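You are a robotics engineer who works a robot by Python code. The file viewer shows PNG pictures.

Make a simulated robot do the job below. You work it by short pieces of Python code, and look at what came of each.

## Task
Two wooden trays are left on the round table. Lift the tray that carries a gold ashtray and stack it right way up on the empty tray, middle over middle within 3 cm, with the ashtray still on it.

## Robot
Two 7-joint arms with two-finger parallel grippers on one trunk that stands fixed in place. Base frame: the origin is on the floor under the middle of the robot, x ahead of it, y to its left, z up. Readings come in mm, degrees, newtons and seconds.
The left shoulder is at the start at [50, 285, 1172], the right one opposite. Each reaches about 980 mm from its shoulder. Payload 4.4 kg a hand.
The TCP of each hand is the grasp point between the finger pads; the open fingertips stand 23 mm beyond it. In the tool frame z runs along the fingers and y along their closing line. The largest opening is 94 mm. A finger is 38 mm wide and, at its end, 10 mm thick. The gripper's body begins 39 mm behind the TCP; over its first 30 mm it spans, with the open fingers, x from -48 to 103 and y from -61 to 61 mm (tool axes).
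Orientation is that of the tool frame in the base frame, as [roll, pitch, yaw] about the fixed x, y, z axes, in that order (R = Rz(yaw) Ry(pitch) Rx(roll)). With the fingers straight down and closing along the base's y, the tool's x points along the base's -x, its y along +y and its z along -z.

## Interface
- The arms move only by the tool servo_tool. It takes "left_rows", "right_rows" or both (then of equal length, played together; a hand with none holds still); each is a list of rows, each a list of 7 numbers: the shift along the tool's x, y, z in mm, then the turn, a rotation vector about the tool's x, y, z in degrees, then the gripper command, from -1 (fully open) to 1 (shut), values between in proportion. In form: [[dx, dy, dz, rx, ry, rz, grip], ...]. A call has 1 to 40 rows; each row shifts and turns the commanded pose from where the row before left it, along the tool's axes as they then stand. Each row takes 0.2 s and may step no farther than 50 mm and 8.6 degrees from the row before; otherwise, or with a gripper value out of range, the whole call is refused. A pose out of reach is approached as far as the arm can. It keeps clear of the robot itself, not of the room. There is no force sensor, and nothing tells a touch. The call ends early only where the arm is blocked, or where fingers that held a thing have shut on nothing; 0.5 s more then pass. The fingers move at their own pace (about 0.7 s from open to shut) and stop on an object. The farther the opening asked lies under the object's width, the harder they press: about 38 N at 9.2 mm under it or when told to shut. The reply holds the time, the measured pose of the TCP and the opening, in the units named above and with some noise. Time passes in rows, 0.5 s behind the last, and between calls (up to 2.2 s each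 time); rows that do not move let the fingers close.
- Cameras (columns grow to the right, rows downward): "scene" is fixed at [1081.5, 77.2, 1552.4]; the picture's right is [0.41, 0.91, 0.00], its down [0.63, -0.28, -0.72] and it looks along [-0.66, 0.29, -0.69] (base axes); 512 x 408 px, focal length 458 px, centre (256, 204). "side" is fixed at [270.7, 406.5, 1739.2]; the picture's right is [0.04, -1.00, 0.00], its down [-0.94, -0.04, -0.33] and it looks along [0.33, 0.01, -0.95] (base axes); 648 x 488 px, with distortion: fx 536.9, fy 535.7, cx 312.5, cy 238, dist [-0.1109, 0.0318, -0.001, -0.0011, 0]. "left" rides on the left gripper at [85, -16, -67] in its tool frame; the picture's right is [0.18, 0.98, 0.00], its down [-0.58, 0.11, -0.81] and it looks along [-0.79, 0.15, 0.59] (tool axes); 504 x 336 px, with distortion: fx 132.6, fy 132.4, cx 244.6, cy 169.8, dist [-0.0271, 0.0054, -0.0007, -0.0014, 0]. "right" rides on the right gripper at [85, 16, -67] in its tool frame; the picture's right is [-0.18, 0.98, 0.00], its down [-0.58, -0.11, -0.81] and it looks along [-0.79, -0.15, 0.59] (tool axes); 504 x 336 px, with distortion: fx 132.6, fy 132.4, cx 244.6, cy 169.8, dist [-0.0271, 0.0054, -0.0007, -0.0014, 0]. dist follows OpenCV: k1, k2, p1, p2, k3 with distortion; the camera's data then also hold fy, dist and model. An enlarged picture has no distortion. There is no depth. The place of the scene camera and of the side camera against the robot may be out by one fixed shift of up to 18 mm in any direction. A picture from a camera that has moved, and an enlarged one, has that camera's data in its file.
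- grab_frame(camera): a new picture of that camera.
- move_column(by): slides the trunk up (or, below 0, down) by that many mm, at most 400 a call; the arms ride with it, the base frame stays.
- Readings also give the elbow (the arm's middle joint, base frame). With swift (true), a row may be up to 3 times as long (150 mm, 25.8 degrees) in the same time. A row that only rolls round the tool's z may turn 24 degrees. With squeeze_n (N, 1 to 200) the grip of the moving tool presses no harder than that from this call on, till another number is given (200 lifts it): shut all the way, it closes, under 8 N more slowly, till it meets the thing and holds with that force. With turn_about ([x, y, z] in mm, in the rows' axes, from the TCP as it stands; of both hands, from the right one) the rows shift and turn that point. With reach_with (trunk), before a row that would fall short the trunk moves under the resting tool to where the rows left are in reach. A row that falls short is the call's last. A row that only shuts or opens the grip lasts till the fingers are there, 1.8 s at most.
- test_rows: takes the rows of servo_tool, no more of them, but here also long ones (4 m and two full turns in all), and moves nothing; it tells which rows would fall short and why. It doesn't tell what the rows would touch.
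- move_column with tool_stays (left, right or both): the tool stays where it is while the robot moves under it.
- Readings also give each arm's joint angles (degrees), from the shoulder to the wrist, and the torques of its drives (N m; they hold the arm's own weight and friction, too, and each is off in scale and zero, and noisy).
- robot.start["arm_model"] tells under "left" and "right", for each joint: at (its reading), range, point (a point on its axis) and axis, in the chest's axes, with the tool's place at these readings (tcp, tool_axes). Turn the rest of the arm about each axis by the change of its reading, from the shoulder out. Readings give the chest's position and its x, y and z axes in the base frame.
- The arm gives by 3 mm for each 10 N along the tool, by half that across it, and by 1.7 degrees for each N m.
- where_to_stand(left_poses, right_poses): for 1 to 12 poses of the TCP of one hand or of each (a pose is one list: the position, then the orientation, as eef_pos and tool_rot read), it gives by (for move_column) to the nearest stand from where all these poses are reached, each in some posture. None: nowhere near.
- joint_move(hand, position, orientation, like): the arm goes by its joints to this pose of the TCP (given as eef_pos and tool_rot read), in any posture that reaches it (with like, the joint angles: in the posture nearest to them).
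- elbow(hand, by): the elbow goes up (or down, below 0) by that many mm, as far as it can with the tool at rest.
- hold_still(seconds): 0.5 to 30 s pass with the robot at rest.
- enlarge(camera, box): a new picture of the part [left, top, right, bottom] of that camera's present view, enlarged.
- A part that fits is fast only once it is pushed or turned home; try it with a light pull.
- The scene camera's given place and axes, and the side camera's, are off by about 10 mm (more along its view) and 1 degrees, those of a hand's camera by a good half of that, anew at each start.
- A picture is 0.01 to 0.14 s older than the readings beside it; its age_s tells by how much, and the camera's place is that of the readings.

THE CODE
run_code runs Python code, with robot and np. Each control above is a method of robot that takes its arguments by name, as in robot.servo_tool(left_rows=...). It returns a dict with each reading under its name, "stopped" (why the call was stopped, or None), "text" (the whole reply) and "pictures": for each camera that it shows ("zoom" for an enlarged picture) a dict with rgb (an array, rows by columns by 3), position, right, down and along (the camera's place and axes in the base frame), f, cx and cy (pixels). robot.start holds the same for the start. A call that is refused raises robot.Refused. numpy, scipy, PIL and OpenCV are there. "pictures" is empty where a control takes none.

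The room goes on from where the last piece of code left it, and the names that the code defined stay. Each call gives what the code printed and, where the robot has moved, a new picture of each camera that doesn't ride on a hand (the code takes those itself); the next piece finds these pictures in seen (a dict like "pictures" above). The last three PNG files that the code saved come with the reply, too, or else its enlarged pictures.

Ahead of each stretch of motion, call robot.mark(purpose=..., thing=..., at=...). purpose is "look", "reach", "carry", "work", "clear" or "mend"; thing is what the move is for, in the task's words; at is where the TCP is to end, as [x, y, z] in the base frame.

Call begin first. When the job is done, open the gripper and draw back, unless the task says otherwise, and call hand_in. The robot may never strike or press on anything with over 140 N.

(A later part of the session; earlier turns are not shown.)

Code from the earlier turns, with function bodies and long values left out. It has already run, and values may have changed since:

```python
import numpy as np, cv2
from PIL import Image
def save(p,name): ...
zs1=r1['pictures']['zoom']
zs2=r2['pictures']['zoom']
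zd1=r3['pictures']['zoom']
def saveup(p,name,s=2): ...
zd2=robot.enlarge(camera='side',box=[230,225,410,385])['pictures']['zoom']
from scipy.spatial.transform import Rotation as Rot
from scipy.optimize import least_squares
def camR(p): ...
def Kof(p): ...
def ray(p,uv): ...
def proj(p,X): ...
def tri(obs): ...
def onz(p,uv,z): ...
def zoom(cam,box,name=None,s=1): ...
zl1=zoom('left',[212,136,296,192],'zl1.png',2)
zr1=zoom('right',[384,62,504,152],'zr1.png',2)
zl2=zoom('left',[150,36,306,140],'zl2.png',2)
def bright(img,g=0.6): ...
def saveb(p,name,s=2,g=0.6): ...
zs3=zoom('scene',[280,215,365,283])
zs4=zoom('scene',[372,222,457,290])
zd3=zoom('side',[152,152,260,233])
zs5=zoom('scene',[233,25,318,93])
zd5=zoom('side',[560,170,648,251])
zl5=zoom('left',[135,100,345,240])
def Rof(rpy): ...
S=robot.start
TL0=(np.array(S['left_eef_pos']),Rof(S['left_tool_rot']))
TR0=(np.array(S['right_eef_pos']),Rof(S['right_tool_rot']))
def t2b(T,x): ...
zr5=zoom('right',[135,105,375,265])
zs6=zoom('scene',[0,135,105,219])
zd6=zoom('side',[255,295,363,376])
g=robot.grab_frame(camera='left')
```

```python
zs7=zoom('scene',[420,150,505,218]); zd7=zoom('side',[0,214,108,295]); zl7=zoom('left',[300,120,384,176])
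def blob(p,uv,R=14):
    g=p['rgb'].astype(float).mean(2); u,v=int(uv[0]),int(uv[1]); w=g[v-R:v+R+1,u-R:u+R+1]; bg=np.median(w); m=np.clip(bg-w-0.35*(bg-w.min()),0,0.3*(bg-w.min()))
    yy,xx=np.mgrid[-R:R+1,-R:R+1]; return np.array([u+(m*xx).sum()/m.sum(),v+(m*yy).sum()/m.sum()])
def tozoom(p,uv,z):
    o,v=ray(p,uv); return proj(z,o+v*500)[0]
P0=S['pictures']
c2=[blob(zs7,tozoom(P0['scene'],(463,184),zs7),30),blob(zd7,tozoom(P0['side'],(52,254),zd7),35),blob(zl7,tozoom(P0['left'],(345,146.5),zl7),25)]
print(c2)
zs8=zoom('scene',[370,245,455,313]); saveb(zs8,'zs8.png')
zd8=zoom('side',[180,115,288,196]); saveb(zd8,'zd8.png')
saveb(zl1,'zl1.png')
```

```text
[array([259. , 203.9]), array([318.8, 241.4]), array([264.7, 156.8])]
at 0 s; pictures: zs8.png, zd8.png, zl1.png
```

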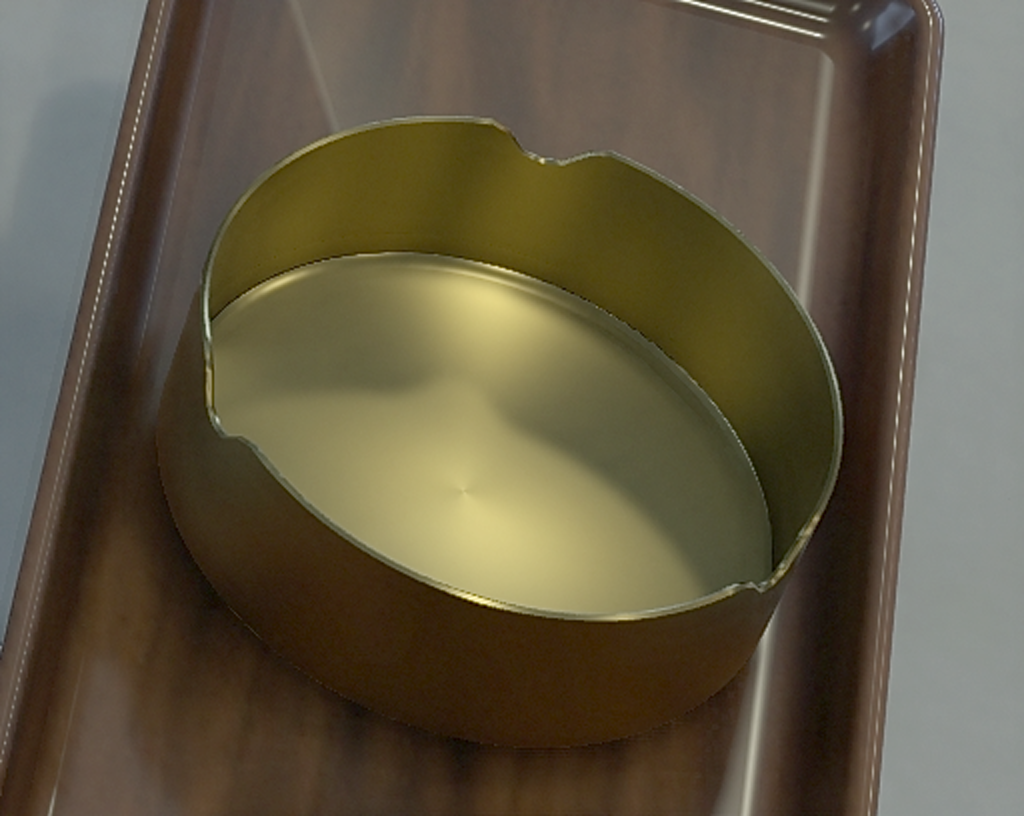

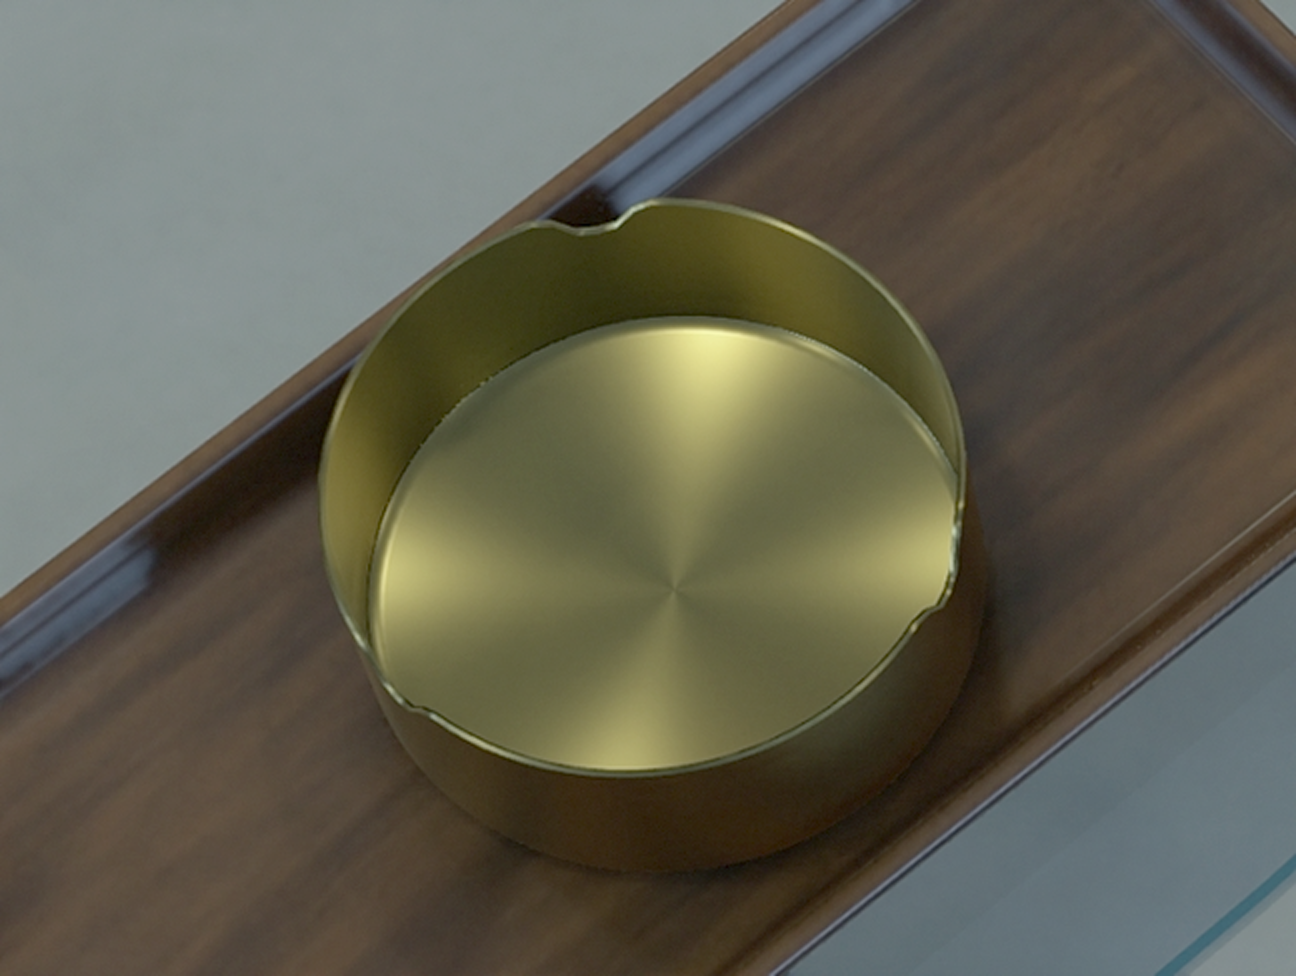

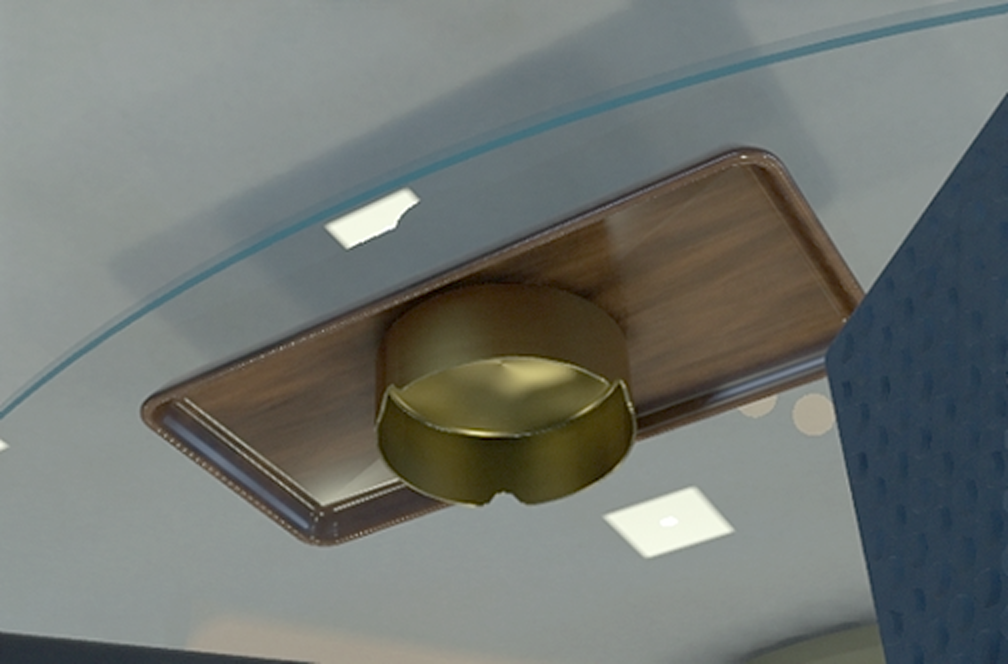

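```python
def h(pts): return (np.array(pts,float).reshape(-1,2)-.5)/2   # from 2x pictures
# parameters: name -> (init, prior mean, prior sigma)
PAR={}
def addp(n,v,s): v=np.atleast_1d(np.array(v,float)); PAR[n]=[v.copy(),v.copy(),np.broadcast_to(np.array(s,float),v.shape).copy()]
for c,(a,b) in dict(scene=(14,1),side=(14,1),left=(4,.5),right=(4,.5)).items(): addp('c_'+c,np.zeros(6),[a,a,a*1.3,b,b,b]); addp('f_'+c,0,0.004)
POSE={'L0':TL0,'R0':TR0}
for k in POSE: addp('T_'+k,np.zeros(6),[.4]*3+[.08]*3)
addp('pad',[18.5,47,23],[1,.5,.5]); addp('scr',[22,22,40,-48],10); addp('hou',[22,48,-39],[10,10,5]); addp('car',[19,51,60,-55],10)
addp('A',[722,566,825,-45],50); addp('B',[473,412,760,53],50); addp('tray',[134,65,10,2.2],[10,10,4,.3])
addp('ash',[722,565,815,850,48],30); addp('cr1',[480,600,745],100); addp('cr2',[550,860,810],100)
def toolpt(V,n):
    k=n[0]
    if k=='pad': return V['pad']*[n[1],n[2],1]
    if k=='scr': s=V['scr']; return np.array([s[0]*n[1],np.sign(n[2])*s[abs(n[2])],s[3]])
    if k=='hou': return V['hou']*[n[1],n[2],1]
    if k=='car': s=V['car']; return np.array([s[0]*n[1],np.sign(n[2])*s[abs(n[2])],s[3]])
def poseV(V,k):
    d=V['T_'+k];T=POSE[k]; return (T[0]+d[:3],Rot.from_rotvec(d[3:],degrees=True).as_matrix()@T[1])
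def fix(V,p,cam,pk=None):
    d=V['c_'+cam]; R=camR(p).T; u,_,vt=np.linalg.svd(R); R=u@vt; o=np.array(p['position'],float)
    if pk is not None:
        T=POSE[pk];T2=poseV(V,pk); M=T2[1]@T[1].T; o=T2[0]+M@(o-T[0]); R=M@R
    o=o+R@d[:3]; R=R@Rot.from_rotvec(d[3:],degrees=True).as_matrix()
    q=dict(p); q.update(position=o,right=R[:,0],down=R[:,1],along=R[:,2],f=p['f']*(1+V['f_'+cam][0]))
    if 'fy' in p: q['fy']=p['fy']*(1+V['f_'+cam][0])
    return q
def rays(p,uv):
    uv=np.atleast_2d(uv); n=np.c_[(uv[:,0]-p['cx'])/p['f'],(uv[:,1]-p['cy'])/p['f'],np.ones(len(uv))]@camR(p); return p['position'],n/np.linalg.norm(n,axis=1)[:,None]
def pj(p,X):
    c=(np.atleast_2d(X)-p['position'])@camR(p).T; return c[:,:2]/c[:,2:]*p['f']+[p['cx'],p['cy']]
def rz(a): return Rot.from_euler('z',a,degrees=True).as_matrix()
def sil_res(p,uv,c,Rm,tr,sign=1):
    o,v=rays(p,uv); o=Rm.T@(o-c); v=v@Rm; t=-o[2]/v[:,2]; X=o+v*t[:,None]
    a,b,rc,r=tr; q=np.abs(X[:,:2])-[a-rc,b-rc]; qp=np.maximum(q,0); L=np.linalg.norm(qp,axis=1)
    d=L+np.minimum(q.max(1),0)-(rc-r); n=np.where(L[:,None]>0,qp/(L[:,None]+1e-9),(q==q.max(1)[:,None])*1.)*np.sign(X[:,:2])
    vn=(v[:,:2]*n).sum(1); return (d*np.abs(v[:,2])/np.hypot(v[:,2],vn)-sign*r)*p['f']/t
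def circ_res(p,uv,c,r):
    o,v=rays(p,uv); t=(c[2]-o[2])/v[:,2]; X=(o+v*t[:,None]-c)[:,:2]; L=np.linalg.norm(X,axis=1); vn=(v[:,:2]*X).sum(1)/L
    return (L-r)*np.abs(v[:,2])/np.hypot(v[:,2],vn)*p['f']/t
TOBS=[ # pic, cam, campose, handpose, list
(zs5,'scene',None,'L0',[(('pad',-1,-1),(284,782)),(('pad',-1,1),(806,662)),(('pad',1,1),(701,565)),(('scr',-1,-2),(361,378)),(('scr',-1,-1),(466,356)),(('scr',-1,2),(816,286)),(('hou',-1,-1),(311,439)),(('hou',-1,1),(853,330)),(('car',-1,-2),(220,376)),(('car',-1,-1),(262,368)),(('car',1,-2),(121,273)),(('car',1,-1),(163,265))]),
(zs6,'scene',None,'R0',[(('pad',-1,1),(811,615)),(('pad',-1,-1),(132,802)),(('scr',-1,-2),(14,447)),(('scr',-1,-1),(156,411)),(('scr',-1,1),(495,327)),(('scr',-1,2),(629,293)),(('hou',-1,1),(704,326)),(('car',-1,1),(717,230)),(('car',-1,2),(771,218)),(('car',1,1),(676,85)),(('car',1,2),(728,73))]),
(zd5,'side',None,'R0',[(('car',-1,2),(783,253)),(('car',-1,1),(861,256)),(('car',1,2),(838,604)),(('car',1,1),(916,610)),(('scr',1,2),(1057,692)),(('scr',1,1),(1243,701)),(('hou',1,1),(925,714)),(('pad',1,1),(581,850))]),
(zd6,'side',None,'L0',[(('car',-1,-1),(779,328)),(('car',-1,-2),(866,331)),(('car',1,-1),(763,762)),(('car',1,-2),(850,765)),(('scr',1,-2),(605,845)),(('scr',1,-1),(398,835))]),
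(zl5,'left','L0','L0',[(('pad',1,-1),(287,121)),(('pad',-1,-1),(304,255)),(('pad',1,1),(771,205)),(('pad',-1,1),(696,310)),(('scr',1,-2),(205,481)),(('scr',1,-1),(378,494)),(('scr',1,1),(744,523)),(('scr',1,2),(875,534)),(('hou',1,-1),(157,403)),(('hou',1,1),(899,474))]),
(zr5,'right','R0','R0',[(('pad',1,-1),(240,165)),(('pad',-1,-1),(308,263)),(('pad',1,1),(698,93)),(('pad',-1,1),(673,217)),(('scr',1,-2),(135,498)),(('scr',1,-1),(266,491)),(('scr',1,1),(634,471)),(('scr',1,2),(811,461)),(('hou',1,-1),(112,435)),(('hou',1,1),(853,379))])]
WOBS=[(zs8,'scene',None,'ash',h((463,491))),(zd8,'side',None,'ash',h((674,590))),(zl1,'left','L0','ash',h((503,362))),
(zs2,'scene',None,'cr1',blob(zs2,(472,71))),(zl2,'left','L0','cr1',blob(zl2,(484,183))),(zs7,'scene',None,'cr2',c2[0]),(zd7,'side',None,'cr2',c2[1]),(zl7,'left','L0','cr2',c2[2])]
def lines(*cs):
    out=[]
    for a,b in cs: out+=[np.array(a)*(1-t)+np.array(b)*t for t in (.15,.85)]
    return np.array(out)
def loop(c): return lines(*[(c[i],c[(i+1)%4]) for i in range(4)])
SOBS=[[zs1,'scene',None,'A',loop([(196,44),(356,86),(329,369),(136,305)]),2],[zd1,'side',None,'A',loop([(426,46),(564,183),(220,460),(85,308)]),2],
[zs2,'scene',None,'B',loop([(94,113),(454,169),(434,313),(47,245)]),2],[zd2,'side',None,'B',lines(((196,26),(540,298)),((540,298),(402,471)),((196,26),(88,147))),2],
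[zl2,'left','L0','B',h(loop([(345,28),(748,520),(582,642),(186,290)])),2],[zl1,'left','L0','A',h(lines(((133,408),(762,140)),((762,140),(865,292)),((133,408),(313,550)),((313,550),(828,374)))),2],
[zr1,'right','R0','A',h(lines(((168,492),(240,605)),((240,605),(555,470)))),2]]
COBS=[(zs8,'scene',None,h([(430,118),(300,153),(222,230),(700,201),(800,305),(840,430),(620,618),(480,598),(330,522)])),
(zd8,'side',None,h([(700,202),(850,261),(950,400),(850,695),(620,773),(500,750),(322,480),(400,305)])),
(zl1,'left','L0',h([(510,357),(570,365),(440,371),(420,485),(590,486),(635,430),(378,435)])),
(zr1,'right','R0',h([(800,252),(940,211),(850,377),(950,315),(545,450),(590,469)]))]
EXTRA=[]
def resid(V,det=False):
    out=[]
    for p,cam,pk,hk,l in TOBS:
        q=fix(V,p,cam,pk);T=poseV(V,hk); X=np.array([t2b(T,toolpt(V,n)) for n,_ in l]); e=pj(q,X)-h([u for _,u in l]); w=np.array([1/.5 if n[0]=='scr' else 1/1.2 for n,_ in l]); out.append(('T'+cam+hk,(e*w[:,None]).ravel()))
    for p,cam,pk,n,uv in WOBS: out.append(('W'+cam+n,(pj(fix(V,p,cam,pk),V[n][:3])-uv).ravel()/.8))
    for p,cam,pk,n,uv,s in SOBS: out.append(('S'+cam+n,sil_res(fix(V,p,cam,pk),uv,V[n][:3],rz(V[n][3]),V['tray'])/s))
    for p,cam,pk,uv in COBS: a=V['ash']; out.append(('C'+cam,circ_res(fix(V,p,cam,pk),uv,a[[0,1,3]],a[4])))
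    for f in EXTRA: out+=f(V)
    if det: return out
    return np.concatenate([o for _,o in out]+[(V[k]-PAR[k][1])/PAR[k][2] for k in PAR])
def solve(show=True):
    ks=list(PAR); sz=np.cumsum([0]+[len(PAR[k][0]) for k in ks])
    un=lambda x:{k:x[sz[i]:sz[i+1]] for i,k in enumerate(ks)}
    r=least_squares(lambda x:resid(un(x)),np.concatenate([PAR[k][0] for k in ks]),x_scale='jac',loss='soft_l1',f_scale=2.5,max_nfev=60)
    V=un(r.x); sd=un(np.sqrt(np.diag(np.linalg.pinv(r.jac.T@r.jac))))
    for k in ks: PAR[k][0]=V[k].copy()
    if show:
        with np.printoptions(precision=3):
            for k in ks: print(k,V[k],'+-',np.round(sd[k],2))
        print([(n,round(float(np.sqrt((o**2).mean())),2)) for n,o in resid(V,True)])
    return V
V=solve()
```

```text
c_scene [ -9.128 -14.519 -12.514   0.008   0.999   0.193] +- [1.38 1.48 2.11 0.1  0.1  0.07]
f_scene [0.001] +- [0.]
c_side [ 3.495  9.807 -4.623  0.151 -0.302 -0.119] +- [1.   1.41 2.26 0.12 0.09 0.06]
f_side [0.001] +- [0.]
c_left [ -3.017  -1.064 -11.776   0.068   0.678  -0.738] +- [0.16 0.46 0.44 0.11 0.1  0.08]
f_left [-0.002] +- [0.]
c_right [-3.781 -4.459 -2.276 -0.266 -0.094  0.298] +- [0.2  0.49 0.46 0.18 0.12 0.09]
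f_right [-0.001] +- [0.]
T_L0 [-0.221 -0.147  0.094 -0.038  0.002 -0.014] +- [0.38 0.4  0.37 0.07 0.07 0.07]
T_R0 [ 0.24   0.152 -0.115  0.004 -0.021 -0.075] +- [0.38 0.4  0.37 0.07 0.07 0.07]
pad [18.33  47.749 23.013] +- [0.17 0.13 0.49]
scr [ 26.168  21.629  39.372 -47.86 ] +- [0.11 0.06 0.08 0.53]
hou [ 25.505  47.08  -39.068] +- [0.21 0.14 0.55]
car [ 18.669  52.45   59.903 -49.08 ] +- [0.08 0.13 0.14 0.54]
A [717.153 573.919 839.441 -45.162] +- [1.01 1.11 1.44 0.28]
B [465.9   419.539 777.519  53.099] +- [1.01 0.88 1.54 0.32]
tray [135.252  65.447  10.      2.18 ] +- [0.43 0.43 4.   0.3 ]
ash [717.218 573.999 830.915 867.     49.318] +- [0.82 0.95 1.23 1.11 0.13]
cr1 [397.908 650.687 764.378] +- [1.07 1.31 1.64]
cr2 [522.707 896.177 825.248] +- [1.   1.78 1.38]
[('TsceneL0', 0.51), ('TsceneR0', 0.32), ('TsideR0', 0.47), ('TsideL0', 0.35), ('TleftL0', 0.43), ('TrightR0', 0.28), ('Wsceneash', 0.73), ('Wsideash', 0.3), ('Wleftash', 0.15), ('Wscenecr1', 0.07), ('Wleftcr1', 0.09), ('Wscenecr2', 0.06), ('Wsidecr2', 0.12), ('Wleftcr2', 0.17), ('SsceneA', 0.46), ('SsideA', 0.52), ('SsceneB', 0.75), ('SsideB', 0.38), ('SleftB', 0.41), ('SleftA', 0.57), ('SrightA', 0.43), ('Cscene', 0.43), ('Cside', 0.55), ('Cleft', 0.77), ('Cright', 0.35)]
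at 0 s; pictures: none, as the robot has not moved
```

```python
from scipy.ndimage import map_coordinates, gaussian_filter1d
def outline(a,b,rc,n=12,nc=3):
    P=[];N=[]
    for s in (1,-1):
        for t in np.linspace(-(a-rc)+3,a-rc-3,2*n): P.append((t,s*b));N.append((0,s))
        for t in np.linspace(-(b-rc)+3,b-rc-3,n): P.append((s*a,t));N.append((s,0))
        for s2 in (1,-1):
            for th in np.linspace(0,np.pi/2,nc+2)[1:-1]:
                nn=np.array([s*np.cos(th),s2*np.sin(th)]);P.append(np.array([s*(a-rc),s2*(b-rc)])+rc*nn);N.append(nn)
    return np.c_[np.array(P),np.zeros(len(P))],np.c_[np.array(N),np.zeros(len(P))]
def sil_pts(q,c,Rm,tr,**k):
    a,b,rc,r=tr;P,N=outline(a-r,b-r,rc-r,**k);P=P@Rm.T+c;N=N@Rm.T;Tn=np.cross(Rm[:,2],N)
    v=P-q['position'];m=np.cross(Tn,v);m/=np.linalg.norm(m,axis=1)[:,None];m*=np.sign((m*N).sum(1))[:,None]
    X=P+r*m;uv=pj(q,X);t=pj(q,X+Tn*.1)-uv;n=np.c_[t[:,1],-t[:,0]];n/=np.linalg.norm(n,axis=1)[:,None];n*=np.sign((n*(pj(q,X+m*.1)-uv)).sum(1))[:,None]
    return uv,n,m@Rm[:,2]
def find_edges(p,q,c,Rm,tr,R=4,minm=-0.35,**k):
    uv,n,mz=sil_pts(q,c,Rm,tr,**k); im=p['rgb'].astype(float); g=im[...,1]*.5+im[...,2]*.5; red=im[...,0]-im[...,1]; H,W=g.shape; out=[]
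    s=np.arange(-R-3,R+3.01,.25)
    for u,nn,m in zip(uv,n,mz):
        if m<minm or not(R+4<u[0]<W-R-4 and R+4<u[1]<H-R-4): continue
        xy=u+s[:,None]*nn; pr=map_coordinates(g,xy.T[::-1],order=1); rd=map_coordinates(red,xy.T[::-1],order=1); d=gaussian_filter1d(pr,2.5,order=1); d[np.abs(s)>R]=0
        i=d.argmax()
        if d[i]<1.5 or rd[-4:].mean()>1 or rd[:6].mean()<2 or pr[-4:].mean()<pr[:6].mean()+15: continue
        out.append(xy[i])
    return np.array(out)
for it in range(2):
    for o in SOBS:
        p,cam,pk,n=o[:4]; e=find_edges(p,fix(V,p,cam,pk),V[n][:3],rz(V[n][3]),V['tray']); o[4]=e;o[5]=1.2
    print([len(o[4]) for o in SOBS]); V=solve(it==1)
a=V['ash']
for p,cam,pk,uv in [(zs8,'scene',None,h([(540,748),(400,724),(250,632),(690,711),(180,535)])),(zd8,'side',None,h([(660,871),(520,843),(850,812),(915,760)])),(zl1,'left','L0',h([(500,282),(440,291),(580,296)]))]:
    q=fix(V,p,cam,pk); r=least_squares(lambda z:circ_res(q,uv,np.array([a[0],a[1],z[0]]),a[4]+.5),[825]); print('ash base',cam,r.x,r.fun)
```

```text
[67, 31, 54, 47, 64, 27, 23]
[67, 31, 50, 31, 60, 28, 23]
c_scene [ -9.065 -13.474 -12.696   0.088   0.985   0.217] +- [1.22 1.31 1.94 0.09 0.08 0.06]
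f_scene [0.002] +- [0.]
c_side [ 2.897  9.085 -3.7    0.071 -0.243 -0.137] +- [0.83 1.12 2.   0.1  0.07 0.06]
f_side [0.] +- [0.]
c_left [ -2.932  -0.881 -11.811   0.209   0.654  -0.626] +- [0.15 0.45 0.43 0.1  0.09 0.07]
f_left [-0.002] +- [0.]
c_right [-3.785 -4.397 -2.257 -0.22  -0.094  0.286] +- [0.19 0.47 0.45 0.15 0.11 0.08]
f_right [-0.001] +- [0.]
T_L0 [-0.232 -0.152  0.181 -0.     0.035 -0.032] +- [0.38 0.4  0.37 0.06 0.07 0.07]
T_R0 [ 0.25   0.156 -0.201 -0.002  0.005 -0.058] +- [0.38 0.4  0.37 0.06 0.07 0.07]
pad [18.342 47.714 23.014] +- [0.17 0.13 0.49]
scr [ 26.15   21.619  39.355 -47.849] +- [0.11 0.06 0.08 0.53]
hou [ 25.494  47.06  -39.056] +- [0.21 0.14 0.55]
car [ 18.659  52.439  59.889 -49.081] +- [0.08 0.13 0.14 0.54]
A [716.291 573.421 838.623 -44.972] +- [0.79 0.85 1.11 0.12]
B [465.052 418.033 778.516  52.895] +- [0.72 0.62 1.11 0.11]
tray [136.555  65.714  13.275   2.133] +- [0.28 0.16 0.55 0.3 ]
ash [716.562 573.707 830.487 866.622  49.312] +- [0.75 0.83 1.11 1.   0.12]
cr1 [397.016 650.953 764.291] +- [0.98 1.2  1.54]
cr2 [522.095 895.469 825.366] +- [0.93 1.49 1.26]
[('TsceneL0', 0.53), ('TsceneR0', 0.32), ('TsideR0', 0.51), ('TsideL0', 0.38), ('TleftL0', 0.59), ('TrightR0', 0.27), ('Wsceneash', 0.72), ('Wsideash', 0.81), ('Wleftash', 0.53), ('Wscenecr1', 0.25), ('Wleftcr1', 0.32), ('Wscenecr2', 0.73), ('Wsidecr2', 0.84), ('Wleftcr2', 0.65), ('SsceneA', 0.88), ('SsideA', 0.57), ('SsceneB', 0.51), ('SsideB', 0.81), ('SleftB', 1.02), ('SleftA', 0.9), ('SrightA', 0.24), ('Cscene', 0.69), ('Cside', 0.57), ('Cleft', 1.08), ('Cright', 0.34)]
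ash base scene [831.5] [-0.4  0.5  0.3 -0.3 -0.6]
ash base side [831.8] [-0.4 -0.2 -0.5  1.3]
ash base left [830.7] [-0.5  1.1 -0.7]
at 0 s; pictures: none, as the robot has not moved
```

```python
def strip(p,q,c,Rm,side,t0,t1,tr):
    a,b=tr[:2]; n={'+y':(0,1,0),'-y':(0,-1,0),'+x':(1,0,0),'-x':(-1,0,0)}[side]; n=np.array(n,float); e=(b if 'y' in side else a)-tr[3]
    t=np.array([1,0,0.]) if 'y' in side else np.array([0,1,0.])
    o=Rm.T@(q['position']-c); dv=np.array([o@n-e,o[2]]); el=np.degrees(np.arctan2(dv[1],dv[0])); dv/=np.linalg.norm(dv); m=n*dv[1]-np.array([0,0,1.])*dv[0]
    s=np.arange(-24,12,.05); ts=np.linspace(t0,t1,50)
    X=(n*e)[None,None]+ts[:,None,None]*t+s[None,:,None]*m; uv=pj(q,X.reshape(-1,3)@Rm.T+c)
    im=np.stack([map_coordinates(p['rgb'][...,k].astype(float),uv.T[::-1],order=3) for k in range(3)],-1).reshape(50,-1,3)
    im=np.vstack([im[::2],np.repeat(im.mean(0)[None],35,0)]); im=bright(np.clip(im,0,255),.5); im=np.vstack([im,np.zeros((22,im.shape[1],3),np.uint8)])
    for k in range(-24,12,2): x=int((k+24)/.05); cv2.line(im,(x,56),(x,66),(255,255,255),1); cv2.putText(im,str(k),(x-8,78),0,.35,(255,255,255))
    cv2.putText(im,f'{side} el {el:.0f}',(600,20),0,.5,(255,255,0)); return im
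L=[]
for p,cam,pk,n,side,t0,t1 in [(zr1,'right','R0','A','-y',0,60),(zl1,'left','L0','A','-y',-110,-60),(zs3,'scene',None,'B','-y',20,110),(zd3,'side',None,'A','-y',-110,-60),(zs4,'scene',None,'A','-y',-110,-70),(zs4,'scene',None,'A','+y',-110,-70),(zd3,'side',None,'A','-x',-40,40),(zd3,'side',None,'A','+y',-110,-70),(zs3,'scene',None,'B','+x',-40,40),(zs3,'scene',None,'B','+y',20,110),(zs4,'scene',None,'A','-x',-40,40),(zl2,'left','L0','B','-x',-40,40)]:
    L.append(strip(p,fix(V,p,cam,pk),V[n][:3],rz(V[n][3]),side,t0,t1,V['tray']))
Image.fromarray(np.vstack(L)).save('strips.png')
```

```text
at 0 s; pictures: strips.png
```

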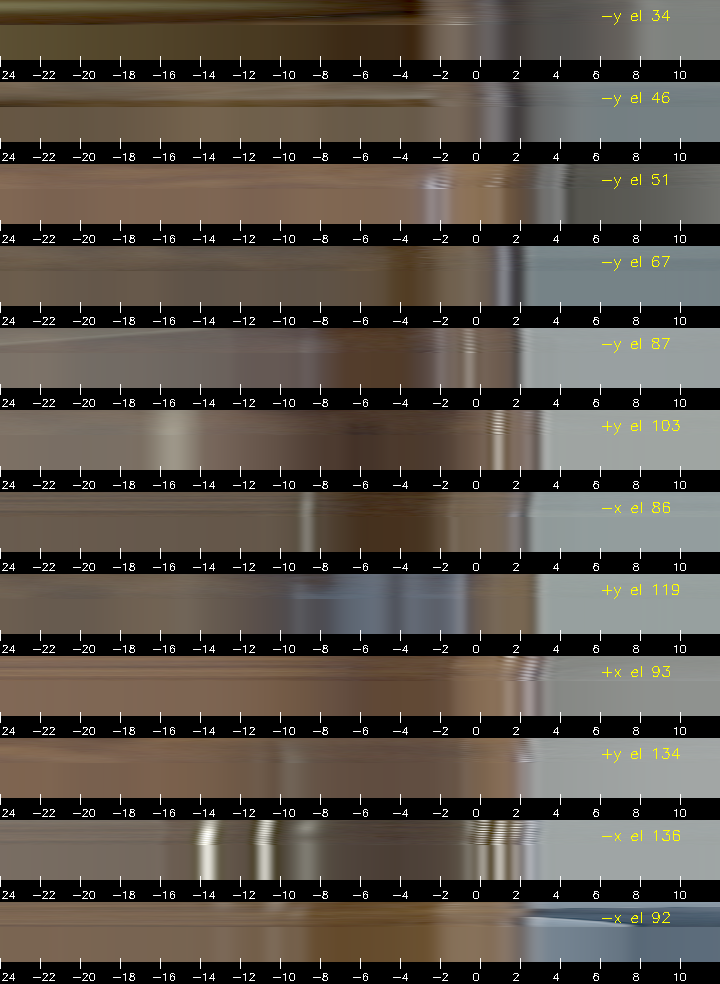

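```python
def gw(w): return float(np.clip(1-2*w/94,-1,1))
def grasp_pose(c,yaw,th=27.5,xo=-47,pz=-7.0,back=0):
    Rm=rz(yaw); t=np.radians(th); e=V['tray'][1]-V['tray'][3]
    z=np.array([0,np.sin(t),-np.cos(t)]); x=np.array([-1.,0,0]); y=np.cross(z,x)
    P=np.array([xo,-e,0])+z*(-pz/np.cos(t))
    return (np.array(c)+Rm@(P-z*(23+back)),Rm@np.c_[x,y,z])
def rows_from(T0,Ts,gs):
    rows=[];p,R=T0
    for (p2,R2),g in zip(Ts,gs):
        rows.append([*(R.T@(p2-p)),*Rot.from_matrix(R.T@R2).as_rotvec(degrees=True),g]);p,R=p2,R2
    return [[float(v) for v in r] for r in rows]
def slerp(R0,R1,s): return R0@Rot.from_rotvec(Rot.from_matrix(R0.T@R1).as_rotvec()*s).as_matrix()
def ease(t): t=np.clip(t,0,1); return t*t*(3-2*t)
def bez(P,s):
    P=[np.array(p,float) for p in P]
    while len(P)>1: P=[a*(1-s)+b*s for a,b in zip(P[:-1],P[1:])]
    return P[0]
def lim(rows): r=np.array(rows); return np.linalg.norm(r[:,:3],axis=1).max(),np.linalg.norm(r[:,3:6],axis=1).max()
G=grasp_pose(V['A'][:3],V['A'][3]); PG=grasp_pose(V['A'][:3],V['A'][3],back=32)
print(G[0],Rot.from_matrix(G[1]).as_euler('xyz',degrees=True),PG[0])
n=15; ss=[ease((i+1)/n) for i in range(n)]
Ts=[(bez([TL0[0],PG[0]-PG[1][:,2]*130,PG[0]],s),slerp(TL0[1],PG[1],s)) for s in ss]
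rows1=rows_from(TL0,Ts,[gw(94+(15-94)*min(1,(i+1)/10)) for i in range(n)]); print(lim(rows1))
for yaw in (V['B'][3]-180,V['B'][3]):
    PL=grasp_pose(V['B'][:3]+[0,0,12],yaw)
    seq=[G,(G[0]+[0,0,40],G[1]),(PL[0]+[0,0,80],PL[1]),PL]
    r=robot.test_rows(left_rows=rows1+rows_from(PG,seq,[1]*4)); print(PL[0],r['text'])
qs=fix(V,P0['scene'],'scene')
for z in (850,950,1050): print(z,[onz(qs,u,z) for u in [(222,28),(315,20),(348,22),(435,16)]])
```

```text
[633.2 556.7 852. ] [152.5   0.  135. ] [622.7 546.3 880.4]
(np.float64(42.25108544938883), np.float64(5.22610163887924))
[437.1 498.1 803.9] every row is in reach
[493.  338.  803.9] left hand would fall short: row 19 (row 19: joint 1, 2 at its end (1 is at the shoulder); short by 56.0 mm and 0.0 degrees; another posture of the arm reaches the last pose; with reach_with the robot looks for a place from which the rows are in reach)
850 [array([-517.9,  672.2,  850. ]), array([-442.9, 1031.2,  850. ]), array([-375.2, 1139. ,  850. ]), array([-286.3, 1490.1,  850. ])]
950 [array([-296.6,  588.6,  950. ]), array([-232. ,  897.7,  950. ]), array([-173.7,  990.6,  950. ]), array([ -97.1, 1293. ,  950. ])]
1050 [array([ -75.3,  504.9, 1050. ]), array([ -21.1,  764.3, 1050. ]), array([  27.8,  842.1, 1050. ]), array([  92.1, 1095.9, 1050. ])]
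at 0 s; pictures: scene, side
```

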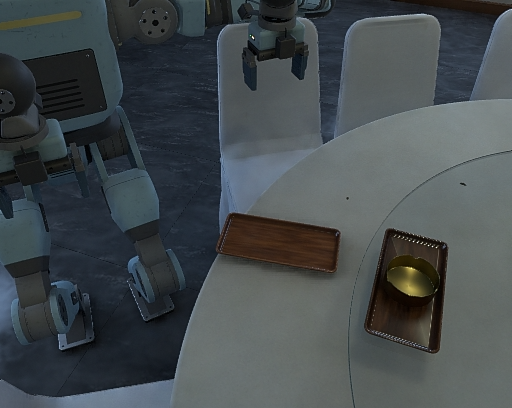

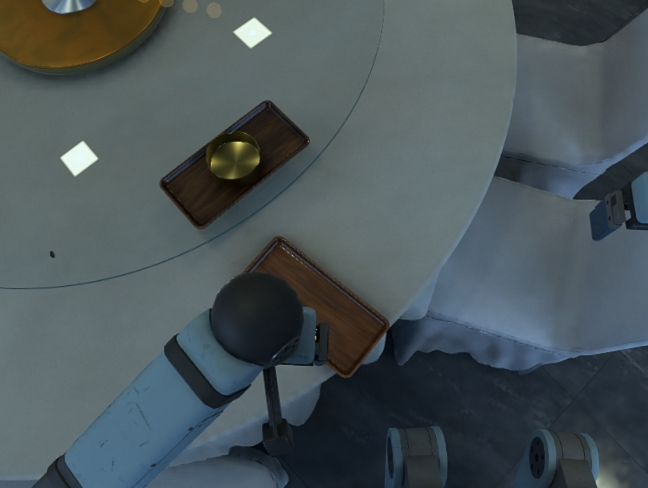

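```python
LOG=[]
def go(Ts,gs,**k):
    global CMD,LAST,MEAS
    rows=rows_from(CMD,Ts,gs); r=robot.servo_tool(left_rows=rows,**k); CMD=Ts[-1]; LAST=r; LOG.append(r)
    MEAS=(np.array(r['left_eef_pos']),Rof(r['left_tool_rot']))
    print({a:b for a,b in r.items() if a.startswith('left') or a in('stopped','t','chest position')})
    print('err',MEAS[0]-CMD[0],Rot.from_matrix(CMD[1].T@MEAS[1]).as_rotvec(degrees=True)); return r
CMD=TL0
robot.mark(purpose='reach',thing='tray that carries the gold ashtray',at=[float(v) for v in G[0]])
r=go(Ts,[gw(94+(15-94)*min(1,(i+1)/10)) for i in range(n)])
pl1=robot.grab_frame(camera='left')['pictures']['left']; saveb(pl1,'l.png')
zl10=zoom('left',[190,90,340,190]); saveb(zl10,'zl10.png')
zs10=zoom('scene',[345,190,445,270]); saveb(zs10,'zs10.png')
```

```text
{'stopped': None, 't': 3.3, 'left_eef_pos': [622.4, 546.3, 880.9], 'left_tool_rot': [152.6, 0.2, 135.1], 'left_grip_width': 14.6, 'left_joint angles': [-60.5, 128.1, 23.8, 96.0, 70.5, -45.3, 8.1], 'left_joint torques': [24.19, 9.19, 7.01, -2.46, -0.68, 0.04, -0.12], 'left_elbow': [290.7, 610.0, 1285.1], "left joints allow a turn about the tool's z of": [180.0, -160.0], 'chest position': [0.1, -0.4, 1172.9]}
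err [-0.3  0.   0.5] [ 0.1 -0.1 -0.2]
at 3 s; pictures: scene, side, l.png, zl10.png, zs10.png
```

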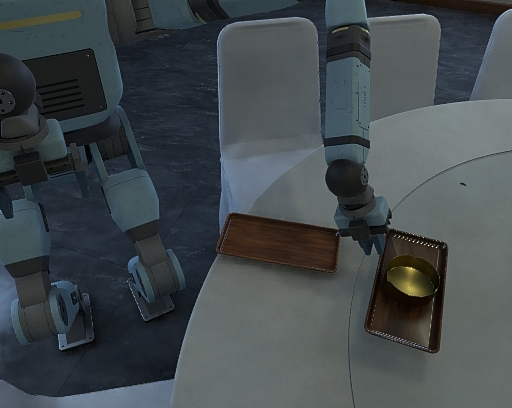

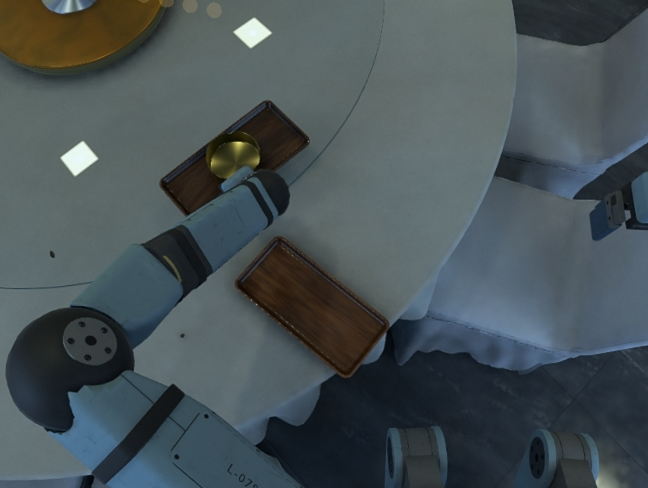

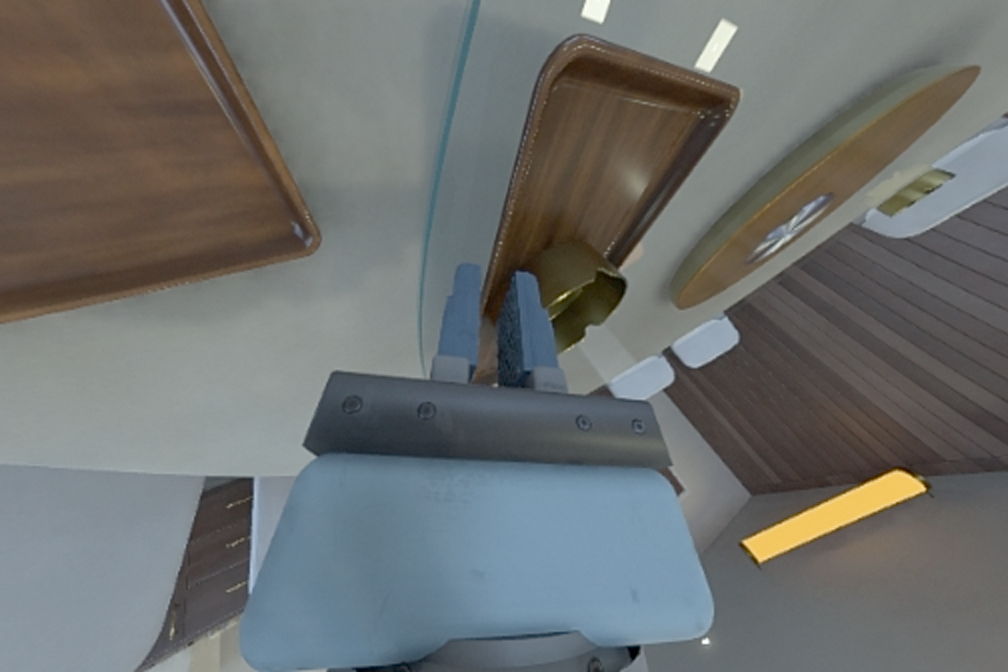

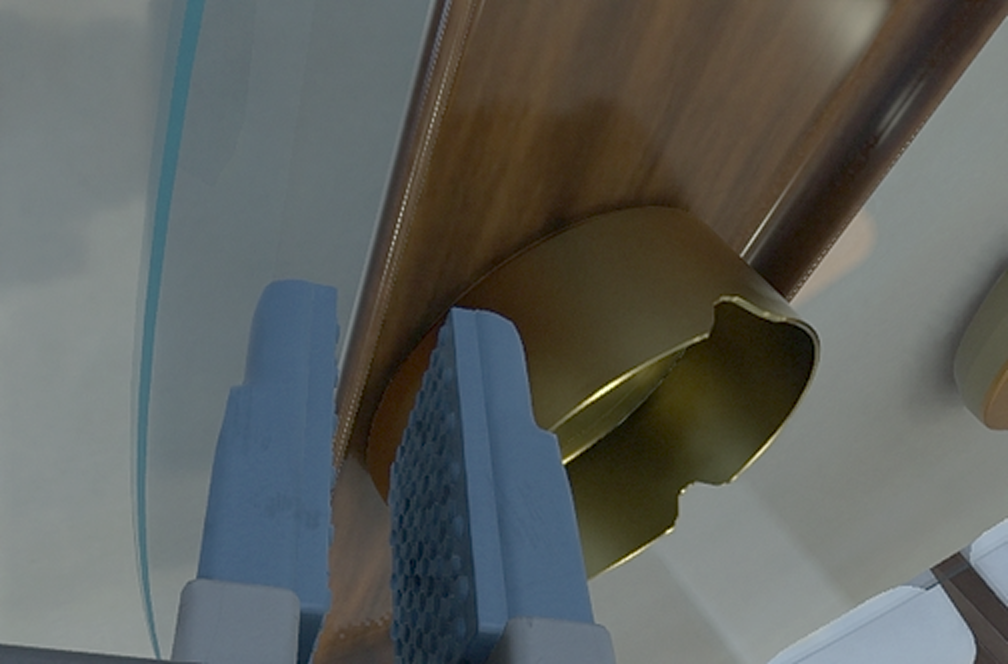

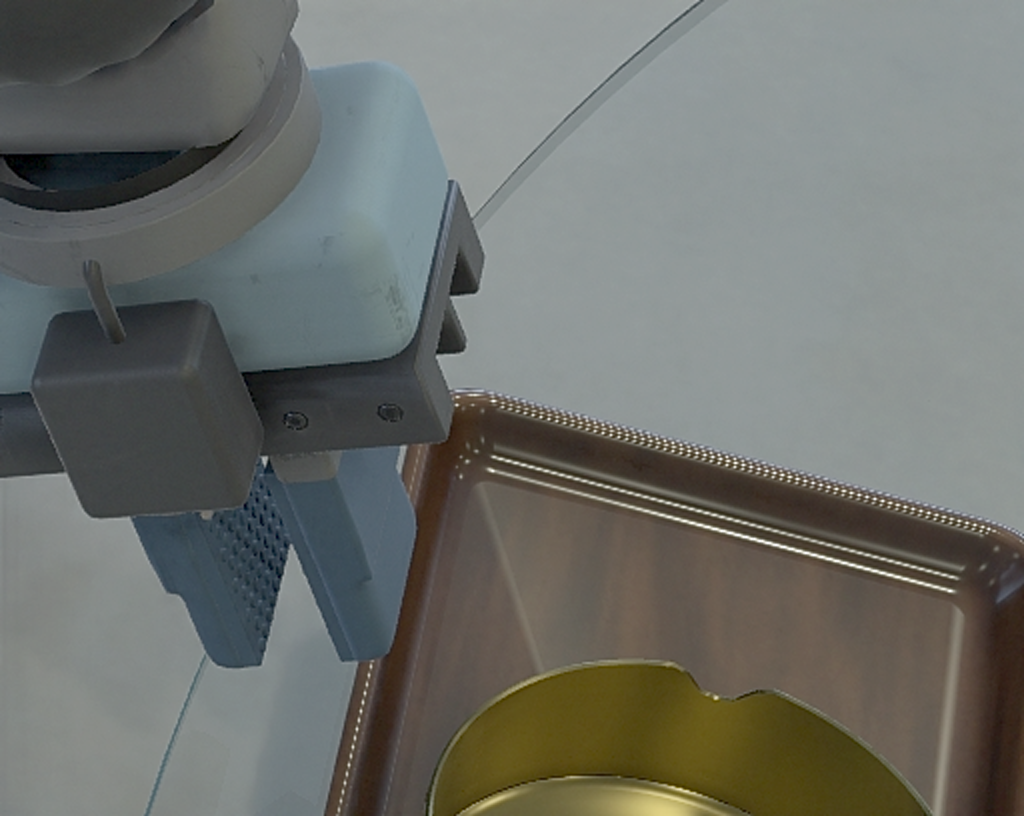

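```python
POSE['L1']=MEAS; addp('T_L1',np.zeros(6),[.4]*3+[.08]*3)
zl11=zoom('left',[240,5,390,105]); zl12=zoom('left',[20,20,200,170]); zd12=zoom('side',[225,225,405,385]); zl13=zoom('left',[245,10,329,66]); zd13=zoom('side',[130,295,238,376])
V['T_L1']=np.zeros(6)
TOBS.append((zs10,'scene',None,'L1',[(('scr',-1,1),(295,420)),(('scr',-1,2),(390,412)),(('hou',-1,1),(447,441))]))
WOBS.append((zd13,'side',None,'cr1',blob(zd13,tozoom(P0['side'],(182.5,336),zd13),25)))
COBS.append((zl10,'left','L1',h([(620,381),(680,346),(818,350),(780,428),(735,477),(640,551),(570,416)])))
for p,cam,pk,nm in [(zl11,'left','L1','A'),(zl10,'left','L1','A'),(zl12,'left','L1','B'),(zd12,'side',None,'B')]:
    e=find_edges(p,fix(V,p,cam,pk),V[nm][:3],rz(V[nm][3]),V['tray'],R=7); print(len(e)); 
    if len(e): SOBS.append([p,cam,pk,nm,e,1.2])
V=solve()
def overlay(p,q,items,name,s=2):
    im=cv2.resize(bright(p['rgb']),None,fx=s,fy=s,interpolation=cv2.INTER_CUBIC)
    for c,Rm in items:
        for u in sil_pts(q,c,Rm,V['tray'])[0]:
            if np.abs(u).max()<3000: cv2.circle(im,tuple(int(round(x)) for x in u*s+.5),2,(255,0,0),-1)
    Image.fromarray(im).save(name)
IA=lambda:(V['A'][:3],rz(V['A'][3])); IB=lambda:(V['B'][:3],rz(V['B'][3]))
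overlay(zl11,fix(V,zl11,'left','L1'),[IA()],'zl11.png'); overlay(zl12,fix(V,zl12,'left','L1'),[IB()],'zl12.png')
L=[]
for p,cam,pk,nm,side,t0,t1 in [(zl11,'left','L1','A','-y',-118,-80),(zl10,'left','L1','A','-y',-55,-20),(zl11,'left','L1','A','-x',-45,0),(zl11,'left','L1','A','+y',-110,-60),(zl12,'left','L1','B','+x',-45,20),(zl12,'left','L1','B','-y',50,110)]:
    L.append(strip(p,fix(V,p,cam,pk),V[nm][:3],rz(V[nm][3]),side,t0,t1,V['tray']))
Image.fromarray(np.vstack(L)).save('strips.png')
```

```text
7
4
11
74
c_scene [ -8.408 -15.801 -11.345  -0.088   0.994   0.117] +- [1.15 1.13 1.86 0.08 0.08 0.05]
f_scene [-0.004] +- [0.]
c_side [ 4.903  7.385 -5.681 -0.051 -0.484 -0.1  ] +- [0.77 0.94 1.85 0.07 0.06 0.06]
f_side [-0.001] +- [0.]
c_left [ -3.235  -0.446 -12.097   0.307   0.861  -0.664] +- [0.13 0.43 0.39 0.08 0.07 0.07]
f_left [-0.003] +- [0.]
c_right [-3.869 -4.04  -2.665 -0.159 -0.053  0.265] +- [0.19 0.45 0.41 0.15 0.11 0.08]
f_right [-0.002] +- [0.]
T_L0 [-0.337  0.304  0.213  0.032  0.025 -0.073] +- [0.34 0.35 0.33 0.06 0.07 0.07]
T_R0 [ 0.439  0.066 -0.307  0.006  0.01  -0.039] +- [0.38 0.36 0.38 0.06 0.07 0.07]
pad [18.433 47.841 22.835] +- [0.17 0.13 0.48]
scr [ 26.259  21.628  39.396 -48.324] +- [0.11 0.06 0.07 0.49]
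hou [ 25.585  47.132 -39.508] +- [0.2  0.13 0.51]
car [ 18.707  52.492  59.958 -49.506] +- [0.08 0.13 0.13 0.51]
A [716.801 576.346 837.604 -44.997] +- [0.5  0.49 0.69 0.12]
B [464.628 419.389 775.94   53.08 ] +- [0.46 0.42 0.78 0.08]
tray [136.727  65.435  11.493   2.223] +- [0.19 0.12 0.52 0.29]
ash [717.38  576.51  828.949 865.349  49.531] +- [0.46 0.48 0.72 0.62 0.1 ]
cr1 [396.405 654.332 761.392] +- [0.57 0.69 1.19]
cr2 [521.932 900.862 823.505] +- [0.65 0.89 0.89]
T_L1 [-0.066 -0.377  0.065  0.008 -0.042  0.044] +- [0.34 0.38 0.35 0.07 0.07 0.08]
[('TsceneL0', 0.5), ('TsceneR0', 0.37), ('TsideR0', 0.55), ('TsideL0', 0.5), ('TleftL0', 0.59), ('TrightR0', 0.29), ('TsceneL1', 0.49), ('Wsceneash', 0.57), ('Wsideash', 0.22), ('Wleftash', 0.62), ('Wscenecr1', 0.58), ('Wleftcr1', 0.2), ('Wscenecr2', 0.71), ('Wsidecr2', 0.31), ('Wleftcr2', 0.53), ('Wsidecr1', 0.16), ('SsceneA', 1.19), ('SsideA', 0.98), ('SsceneB', 0.59), ('SsideB', 1.04), ('SleftB', 0.97), ('SleftA', 0.94), ('SrightA', 0.26), ('SleftA', 0.37), ('SleftA', 0.2), ('SleftB', 2.12), ('SsideB', 2.19), ('Cscene', 0.52), ('Cside', 0.61), ('Cleft', 1.17), ('Cright', 0.5), ('Cleft', 0.7)]
at 3 s; pictures: zl11.png, zl12.png, strips.png
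```

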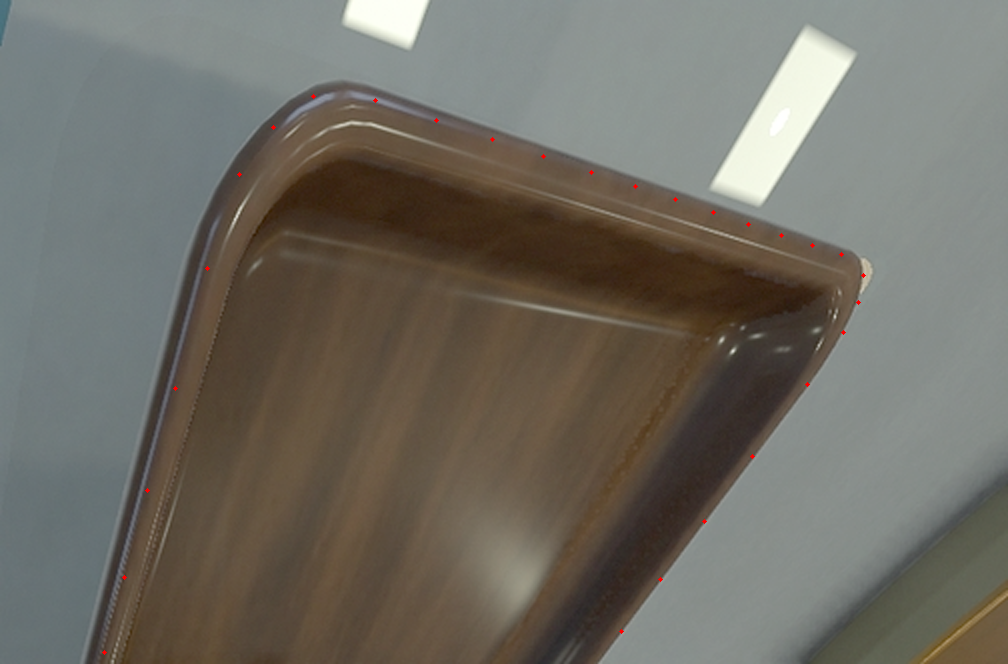

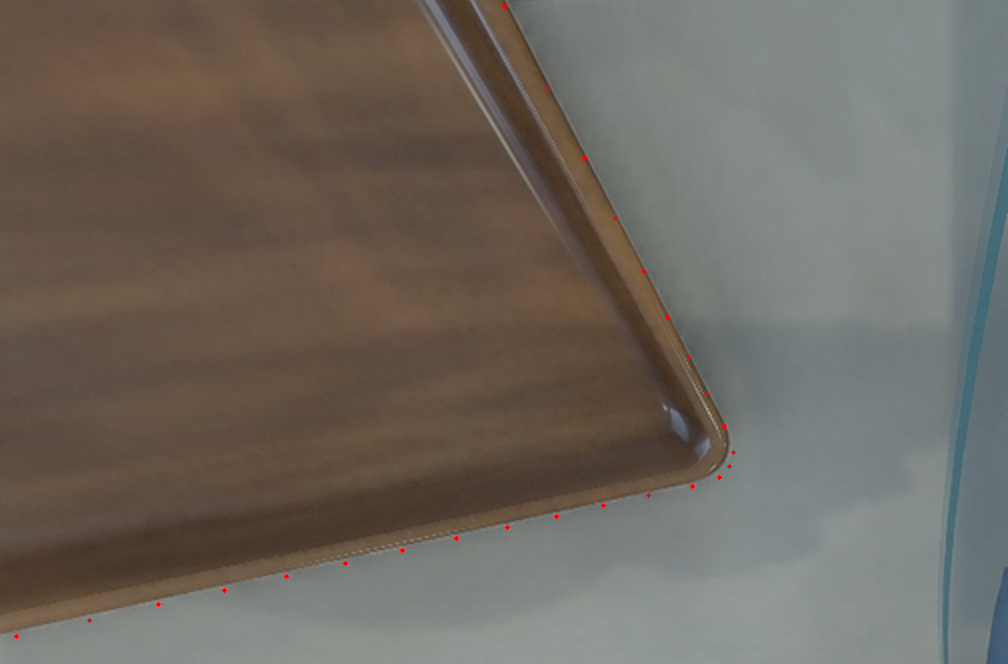

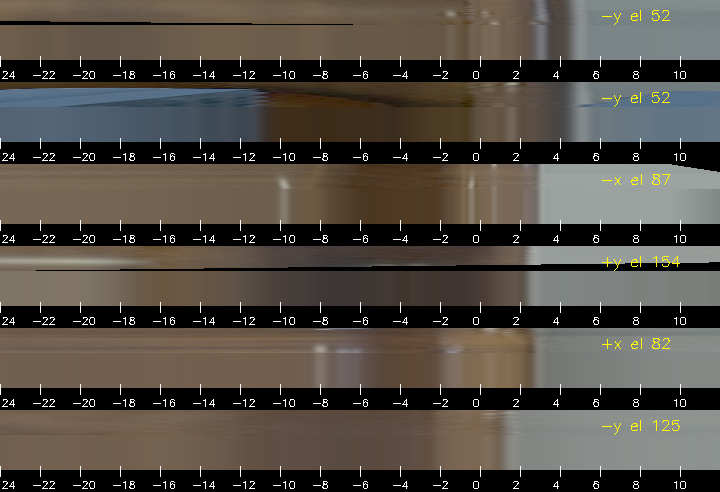

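```python
addp('trayB',V['tray'],[10,10,4,.3]); addp('tiltB',[0,0],1); V['trayB']=V['tray'].copy(); V['tiltB']=np.zeros(2)
BOBS=[o for o in SOBS if o[3]=='B']; SOBS=[o for o in SOBS if o[3]=='A']
RB=lambda V: rz(V['B'][3])@Rot.from_rotvec([*V['tiltB'],0],degrees=True).as_matrix()
SOBS.append([zl11,'left','L1','A',h([(400,97),(500,131),(600,165),(700,198),(830,241),(862,280),(808,386),(705,524),(622,634)]),1.0])
def ex1(V):
    out=[('B'+cam,sil_res(fix(V,p,cam,pk),uv,V['B'][:3],RB(V),V['trayB'])/s) for p,cam,pk,nm,uv,s in BOBS]
    out.append(('inner',sil_res(fix(V,zl11,'left','L1'),h([(222,325),(205,395),(185,485),(165,572),(147,652)]),V['A'][:3],rz(V['A'][3]),V['tray'],-1)))
    out.append(('inner',sil_res(fix(V,zl10,'left','L1'),h([(483,5),(447,120),(410,240),(376,345)]),V['A'][:3],rz(V['A'][3]),V['tray'],-1)))
    return out
EXTRA[:]=[ex1]
for it in range(2):
    for o in BOBS:
        p,cam,pk=o[:3]; o[4]=find_edges(p,fix(V,p,cam,pk),V['B'][:3],RB(V),V['trayB'],R=5)
    for o in SOBS[:-1]:
        p,cam,pk=o[:3]; o[4]=find_edges(p,fix(V,p,cam,pk),*IA(),V['tray'],R=4)
    V=solve(it==1)
overlay(zl11,fix(V,zl11,'left','L1'),[IA()],'zl11.png'); overlay(zd12,fix(V,zd12,'side'),[IB()],'zd12.png')
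a=V['ash'];q=fix(V,zl10,'left','L1');uv=h([(650,206),(560,229),(490,273),(380,410)])
r=least_squares(lambda z:circ_res(q,uv,np.array([a[0],a[1],z[0]]),a[4]+.5),[825]); print('ash base',r.x,r.fun)
```

```text
c_scene [ -8.273 -15.365 -10.648  -0.052   0.981   0.143] +- [1.18 1.2  1.93 0.08 0.08 0.05]
f_scene [-0.005] +- [0.]
c_side [ 5.402  7.302 -9.643 -0.04  -0.531 -0.086] +- [0.83 0.94 1.98 0.07 0.06 0.06]
f_side [0.005] +- [0.]
c_left [ -3.319  -0.4   -12.303   0.283   0.886  -0.735] +- [0.12 0.43 0.38 0.08 0.07 0.07]
f_left [0.] +- [0.]
c_right [-3.825 -3.998 -2.715 -0.175 -0.078  0.272] +- [0.19 0.46 0.41 0.15 0.11 0.08]
f_right [-0.001] +- [0.]
T_L0 [-0.358  0.33   0.298 -0.011  0.025 -0.012] +- [0.33 0.35 0.34 0.06 0.07 0.06]
T_R0 [ 0.473  0.115 -0.294  0.01   0.003 -0.061] +- [0.39 0.37 0.38 0.06 0.07 0.07]
pad [18.363 47.887 22.779] +- [0.17 0.13 0.48]
scr [ 26.225  21.632  39.405 -48.382] +- [0.1  0.06 0.07 0.5 ]
hou [ 25.529  47.149 -39.554] +- [0.2  0.13 0.51]
car [ 18.718  52.531  59.999 -49.612] +- [0.08 0.13 0.13 0.51]
A [717.134 576.34  836.821 -45.028] +- [0.5  0.5  0.68 0.1 ]
B [465.748 419.649 775.96   53.196] +- [0.45 0.44 0.82 0.08]
tray [137.339  66.407  14.611   2.362] +- [0.22 0.16 0.66 0.16]
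ash [717.37  576.491 828.963 865.292  49.466] +- [0.47 0.49 0.72 0.62 0.1 ]
cr1 [396.936 654.081 762.092] +- [0.56 0.7  1.2 ]
cr2 [522.234 900.405 823.687] +- [0.64 0.89 0.89]
T_L1 [-0.074 -0.467 -0.025  0.011 -0.045  0.005] +- [0.34 0.4  0.35 0.06 0.07 0.07]
trayB [135.859  65.001  10.387   2.309] +- [0.21 0.18 0.67 0.3 ]
tiltB [1.7   0.092] +- [0.43 0.15]
[('TsceneL0', 0.52), ('TsceneR0', 0.36), ('TsideR0', 0.52), ('TsideL0', 0.5), ('TleftL0', 0.46), ('TrightR0', 0.28), ('TsceneL1', 0.4), ('Wsceneash', 0.65), ('Wsideash', 0.12), ('Wleftash', 0.54), ('Wscenecr1', 0.81), ('Wleftcr1', 0.38), ('Wscenecr2', 0.3), ('Wsidecr2', 0.49), ('Wleftcr2', 0.59), ('Wsidecr1', 0.4), ('SsceneA', 0.97), ('SsideA', 0.32), ('SleftA', 0.86), ('SrightA', 0.29), ('SleftA', 0.14), ('SleftA', 0.06), ('SleftA', 0.35), ('Cscene', 0.46), ('Cside', 0.62), ('Cleft', 1.12), ('Cright', 0.32), ('Cleft', 0.92), ('Bscene', 1.37), ('Bside', 1.76), ('Bleft', 1.18), ('Bleft', 0.58), ('Bside', 1.79), ('inner', 3.78), ('inner', 1.53)]
ash base [829.4] [-2.1  0.2  0.6  0.8]
at 3 s; pictures: zl11.png, zd12.png
```

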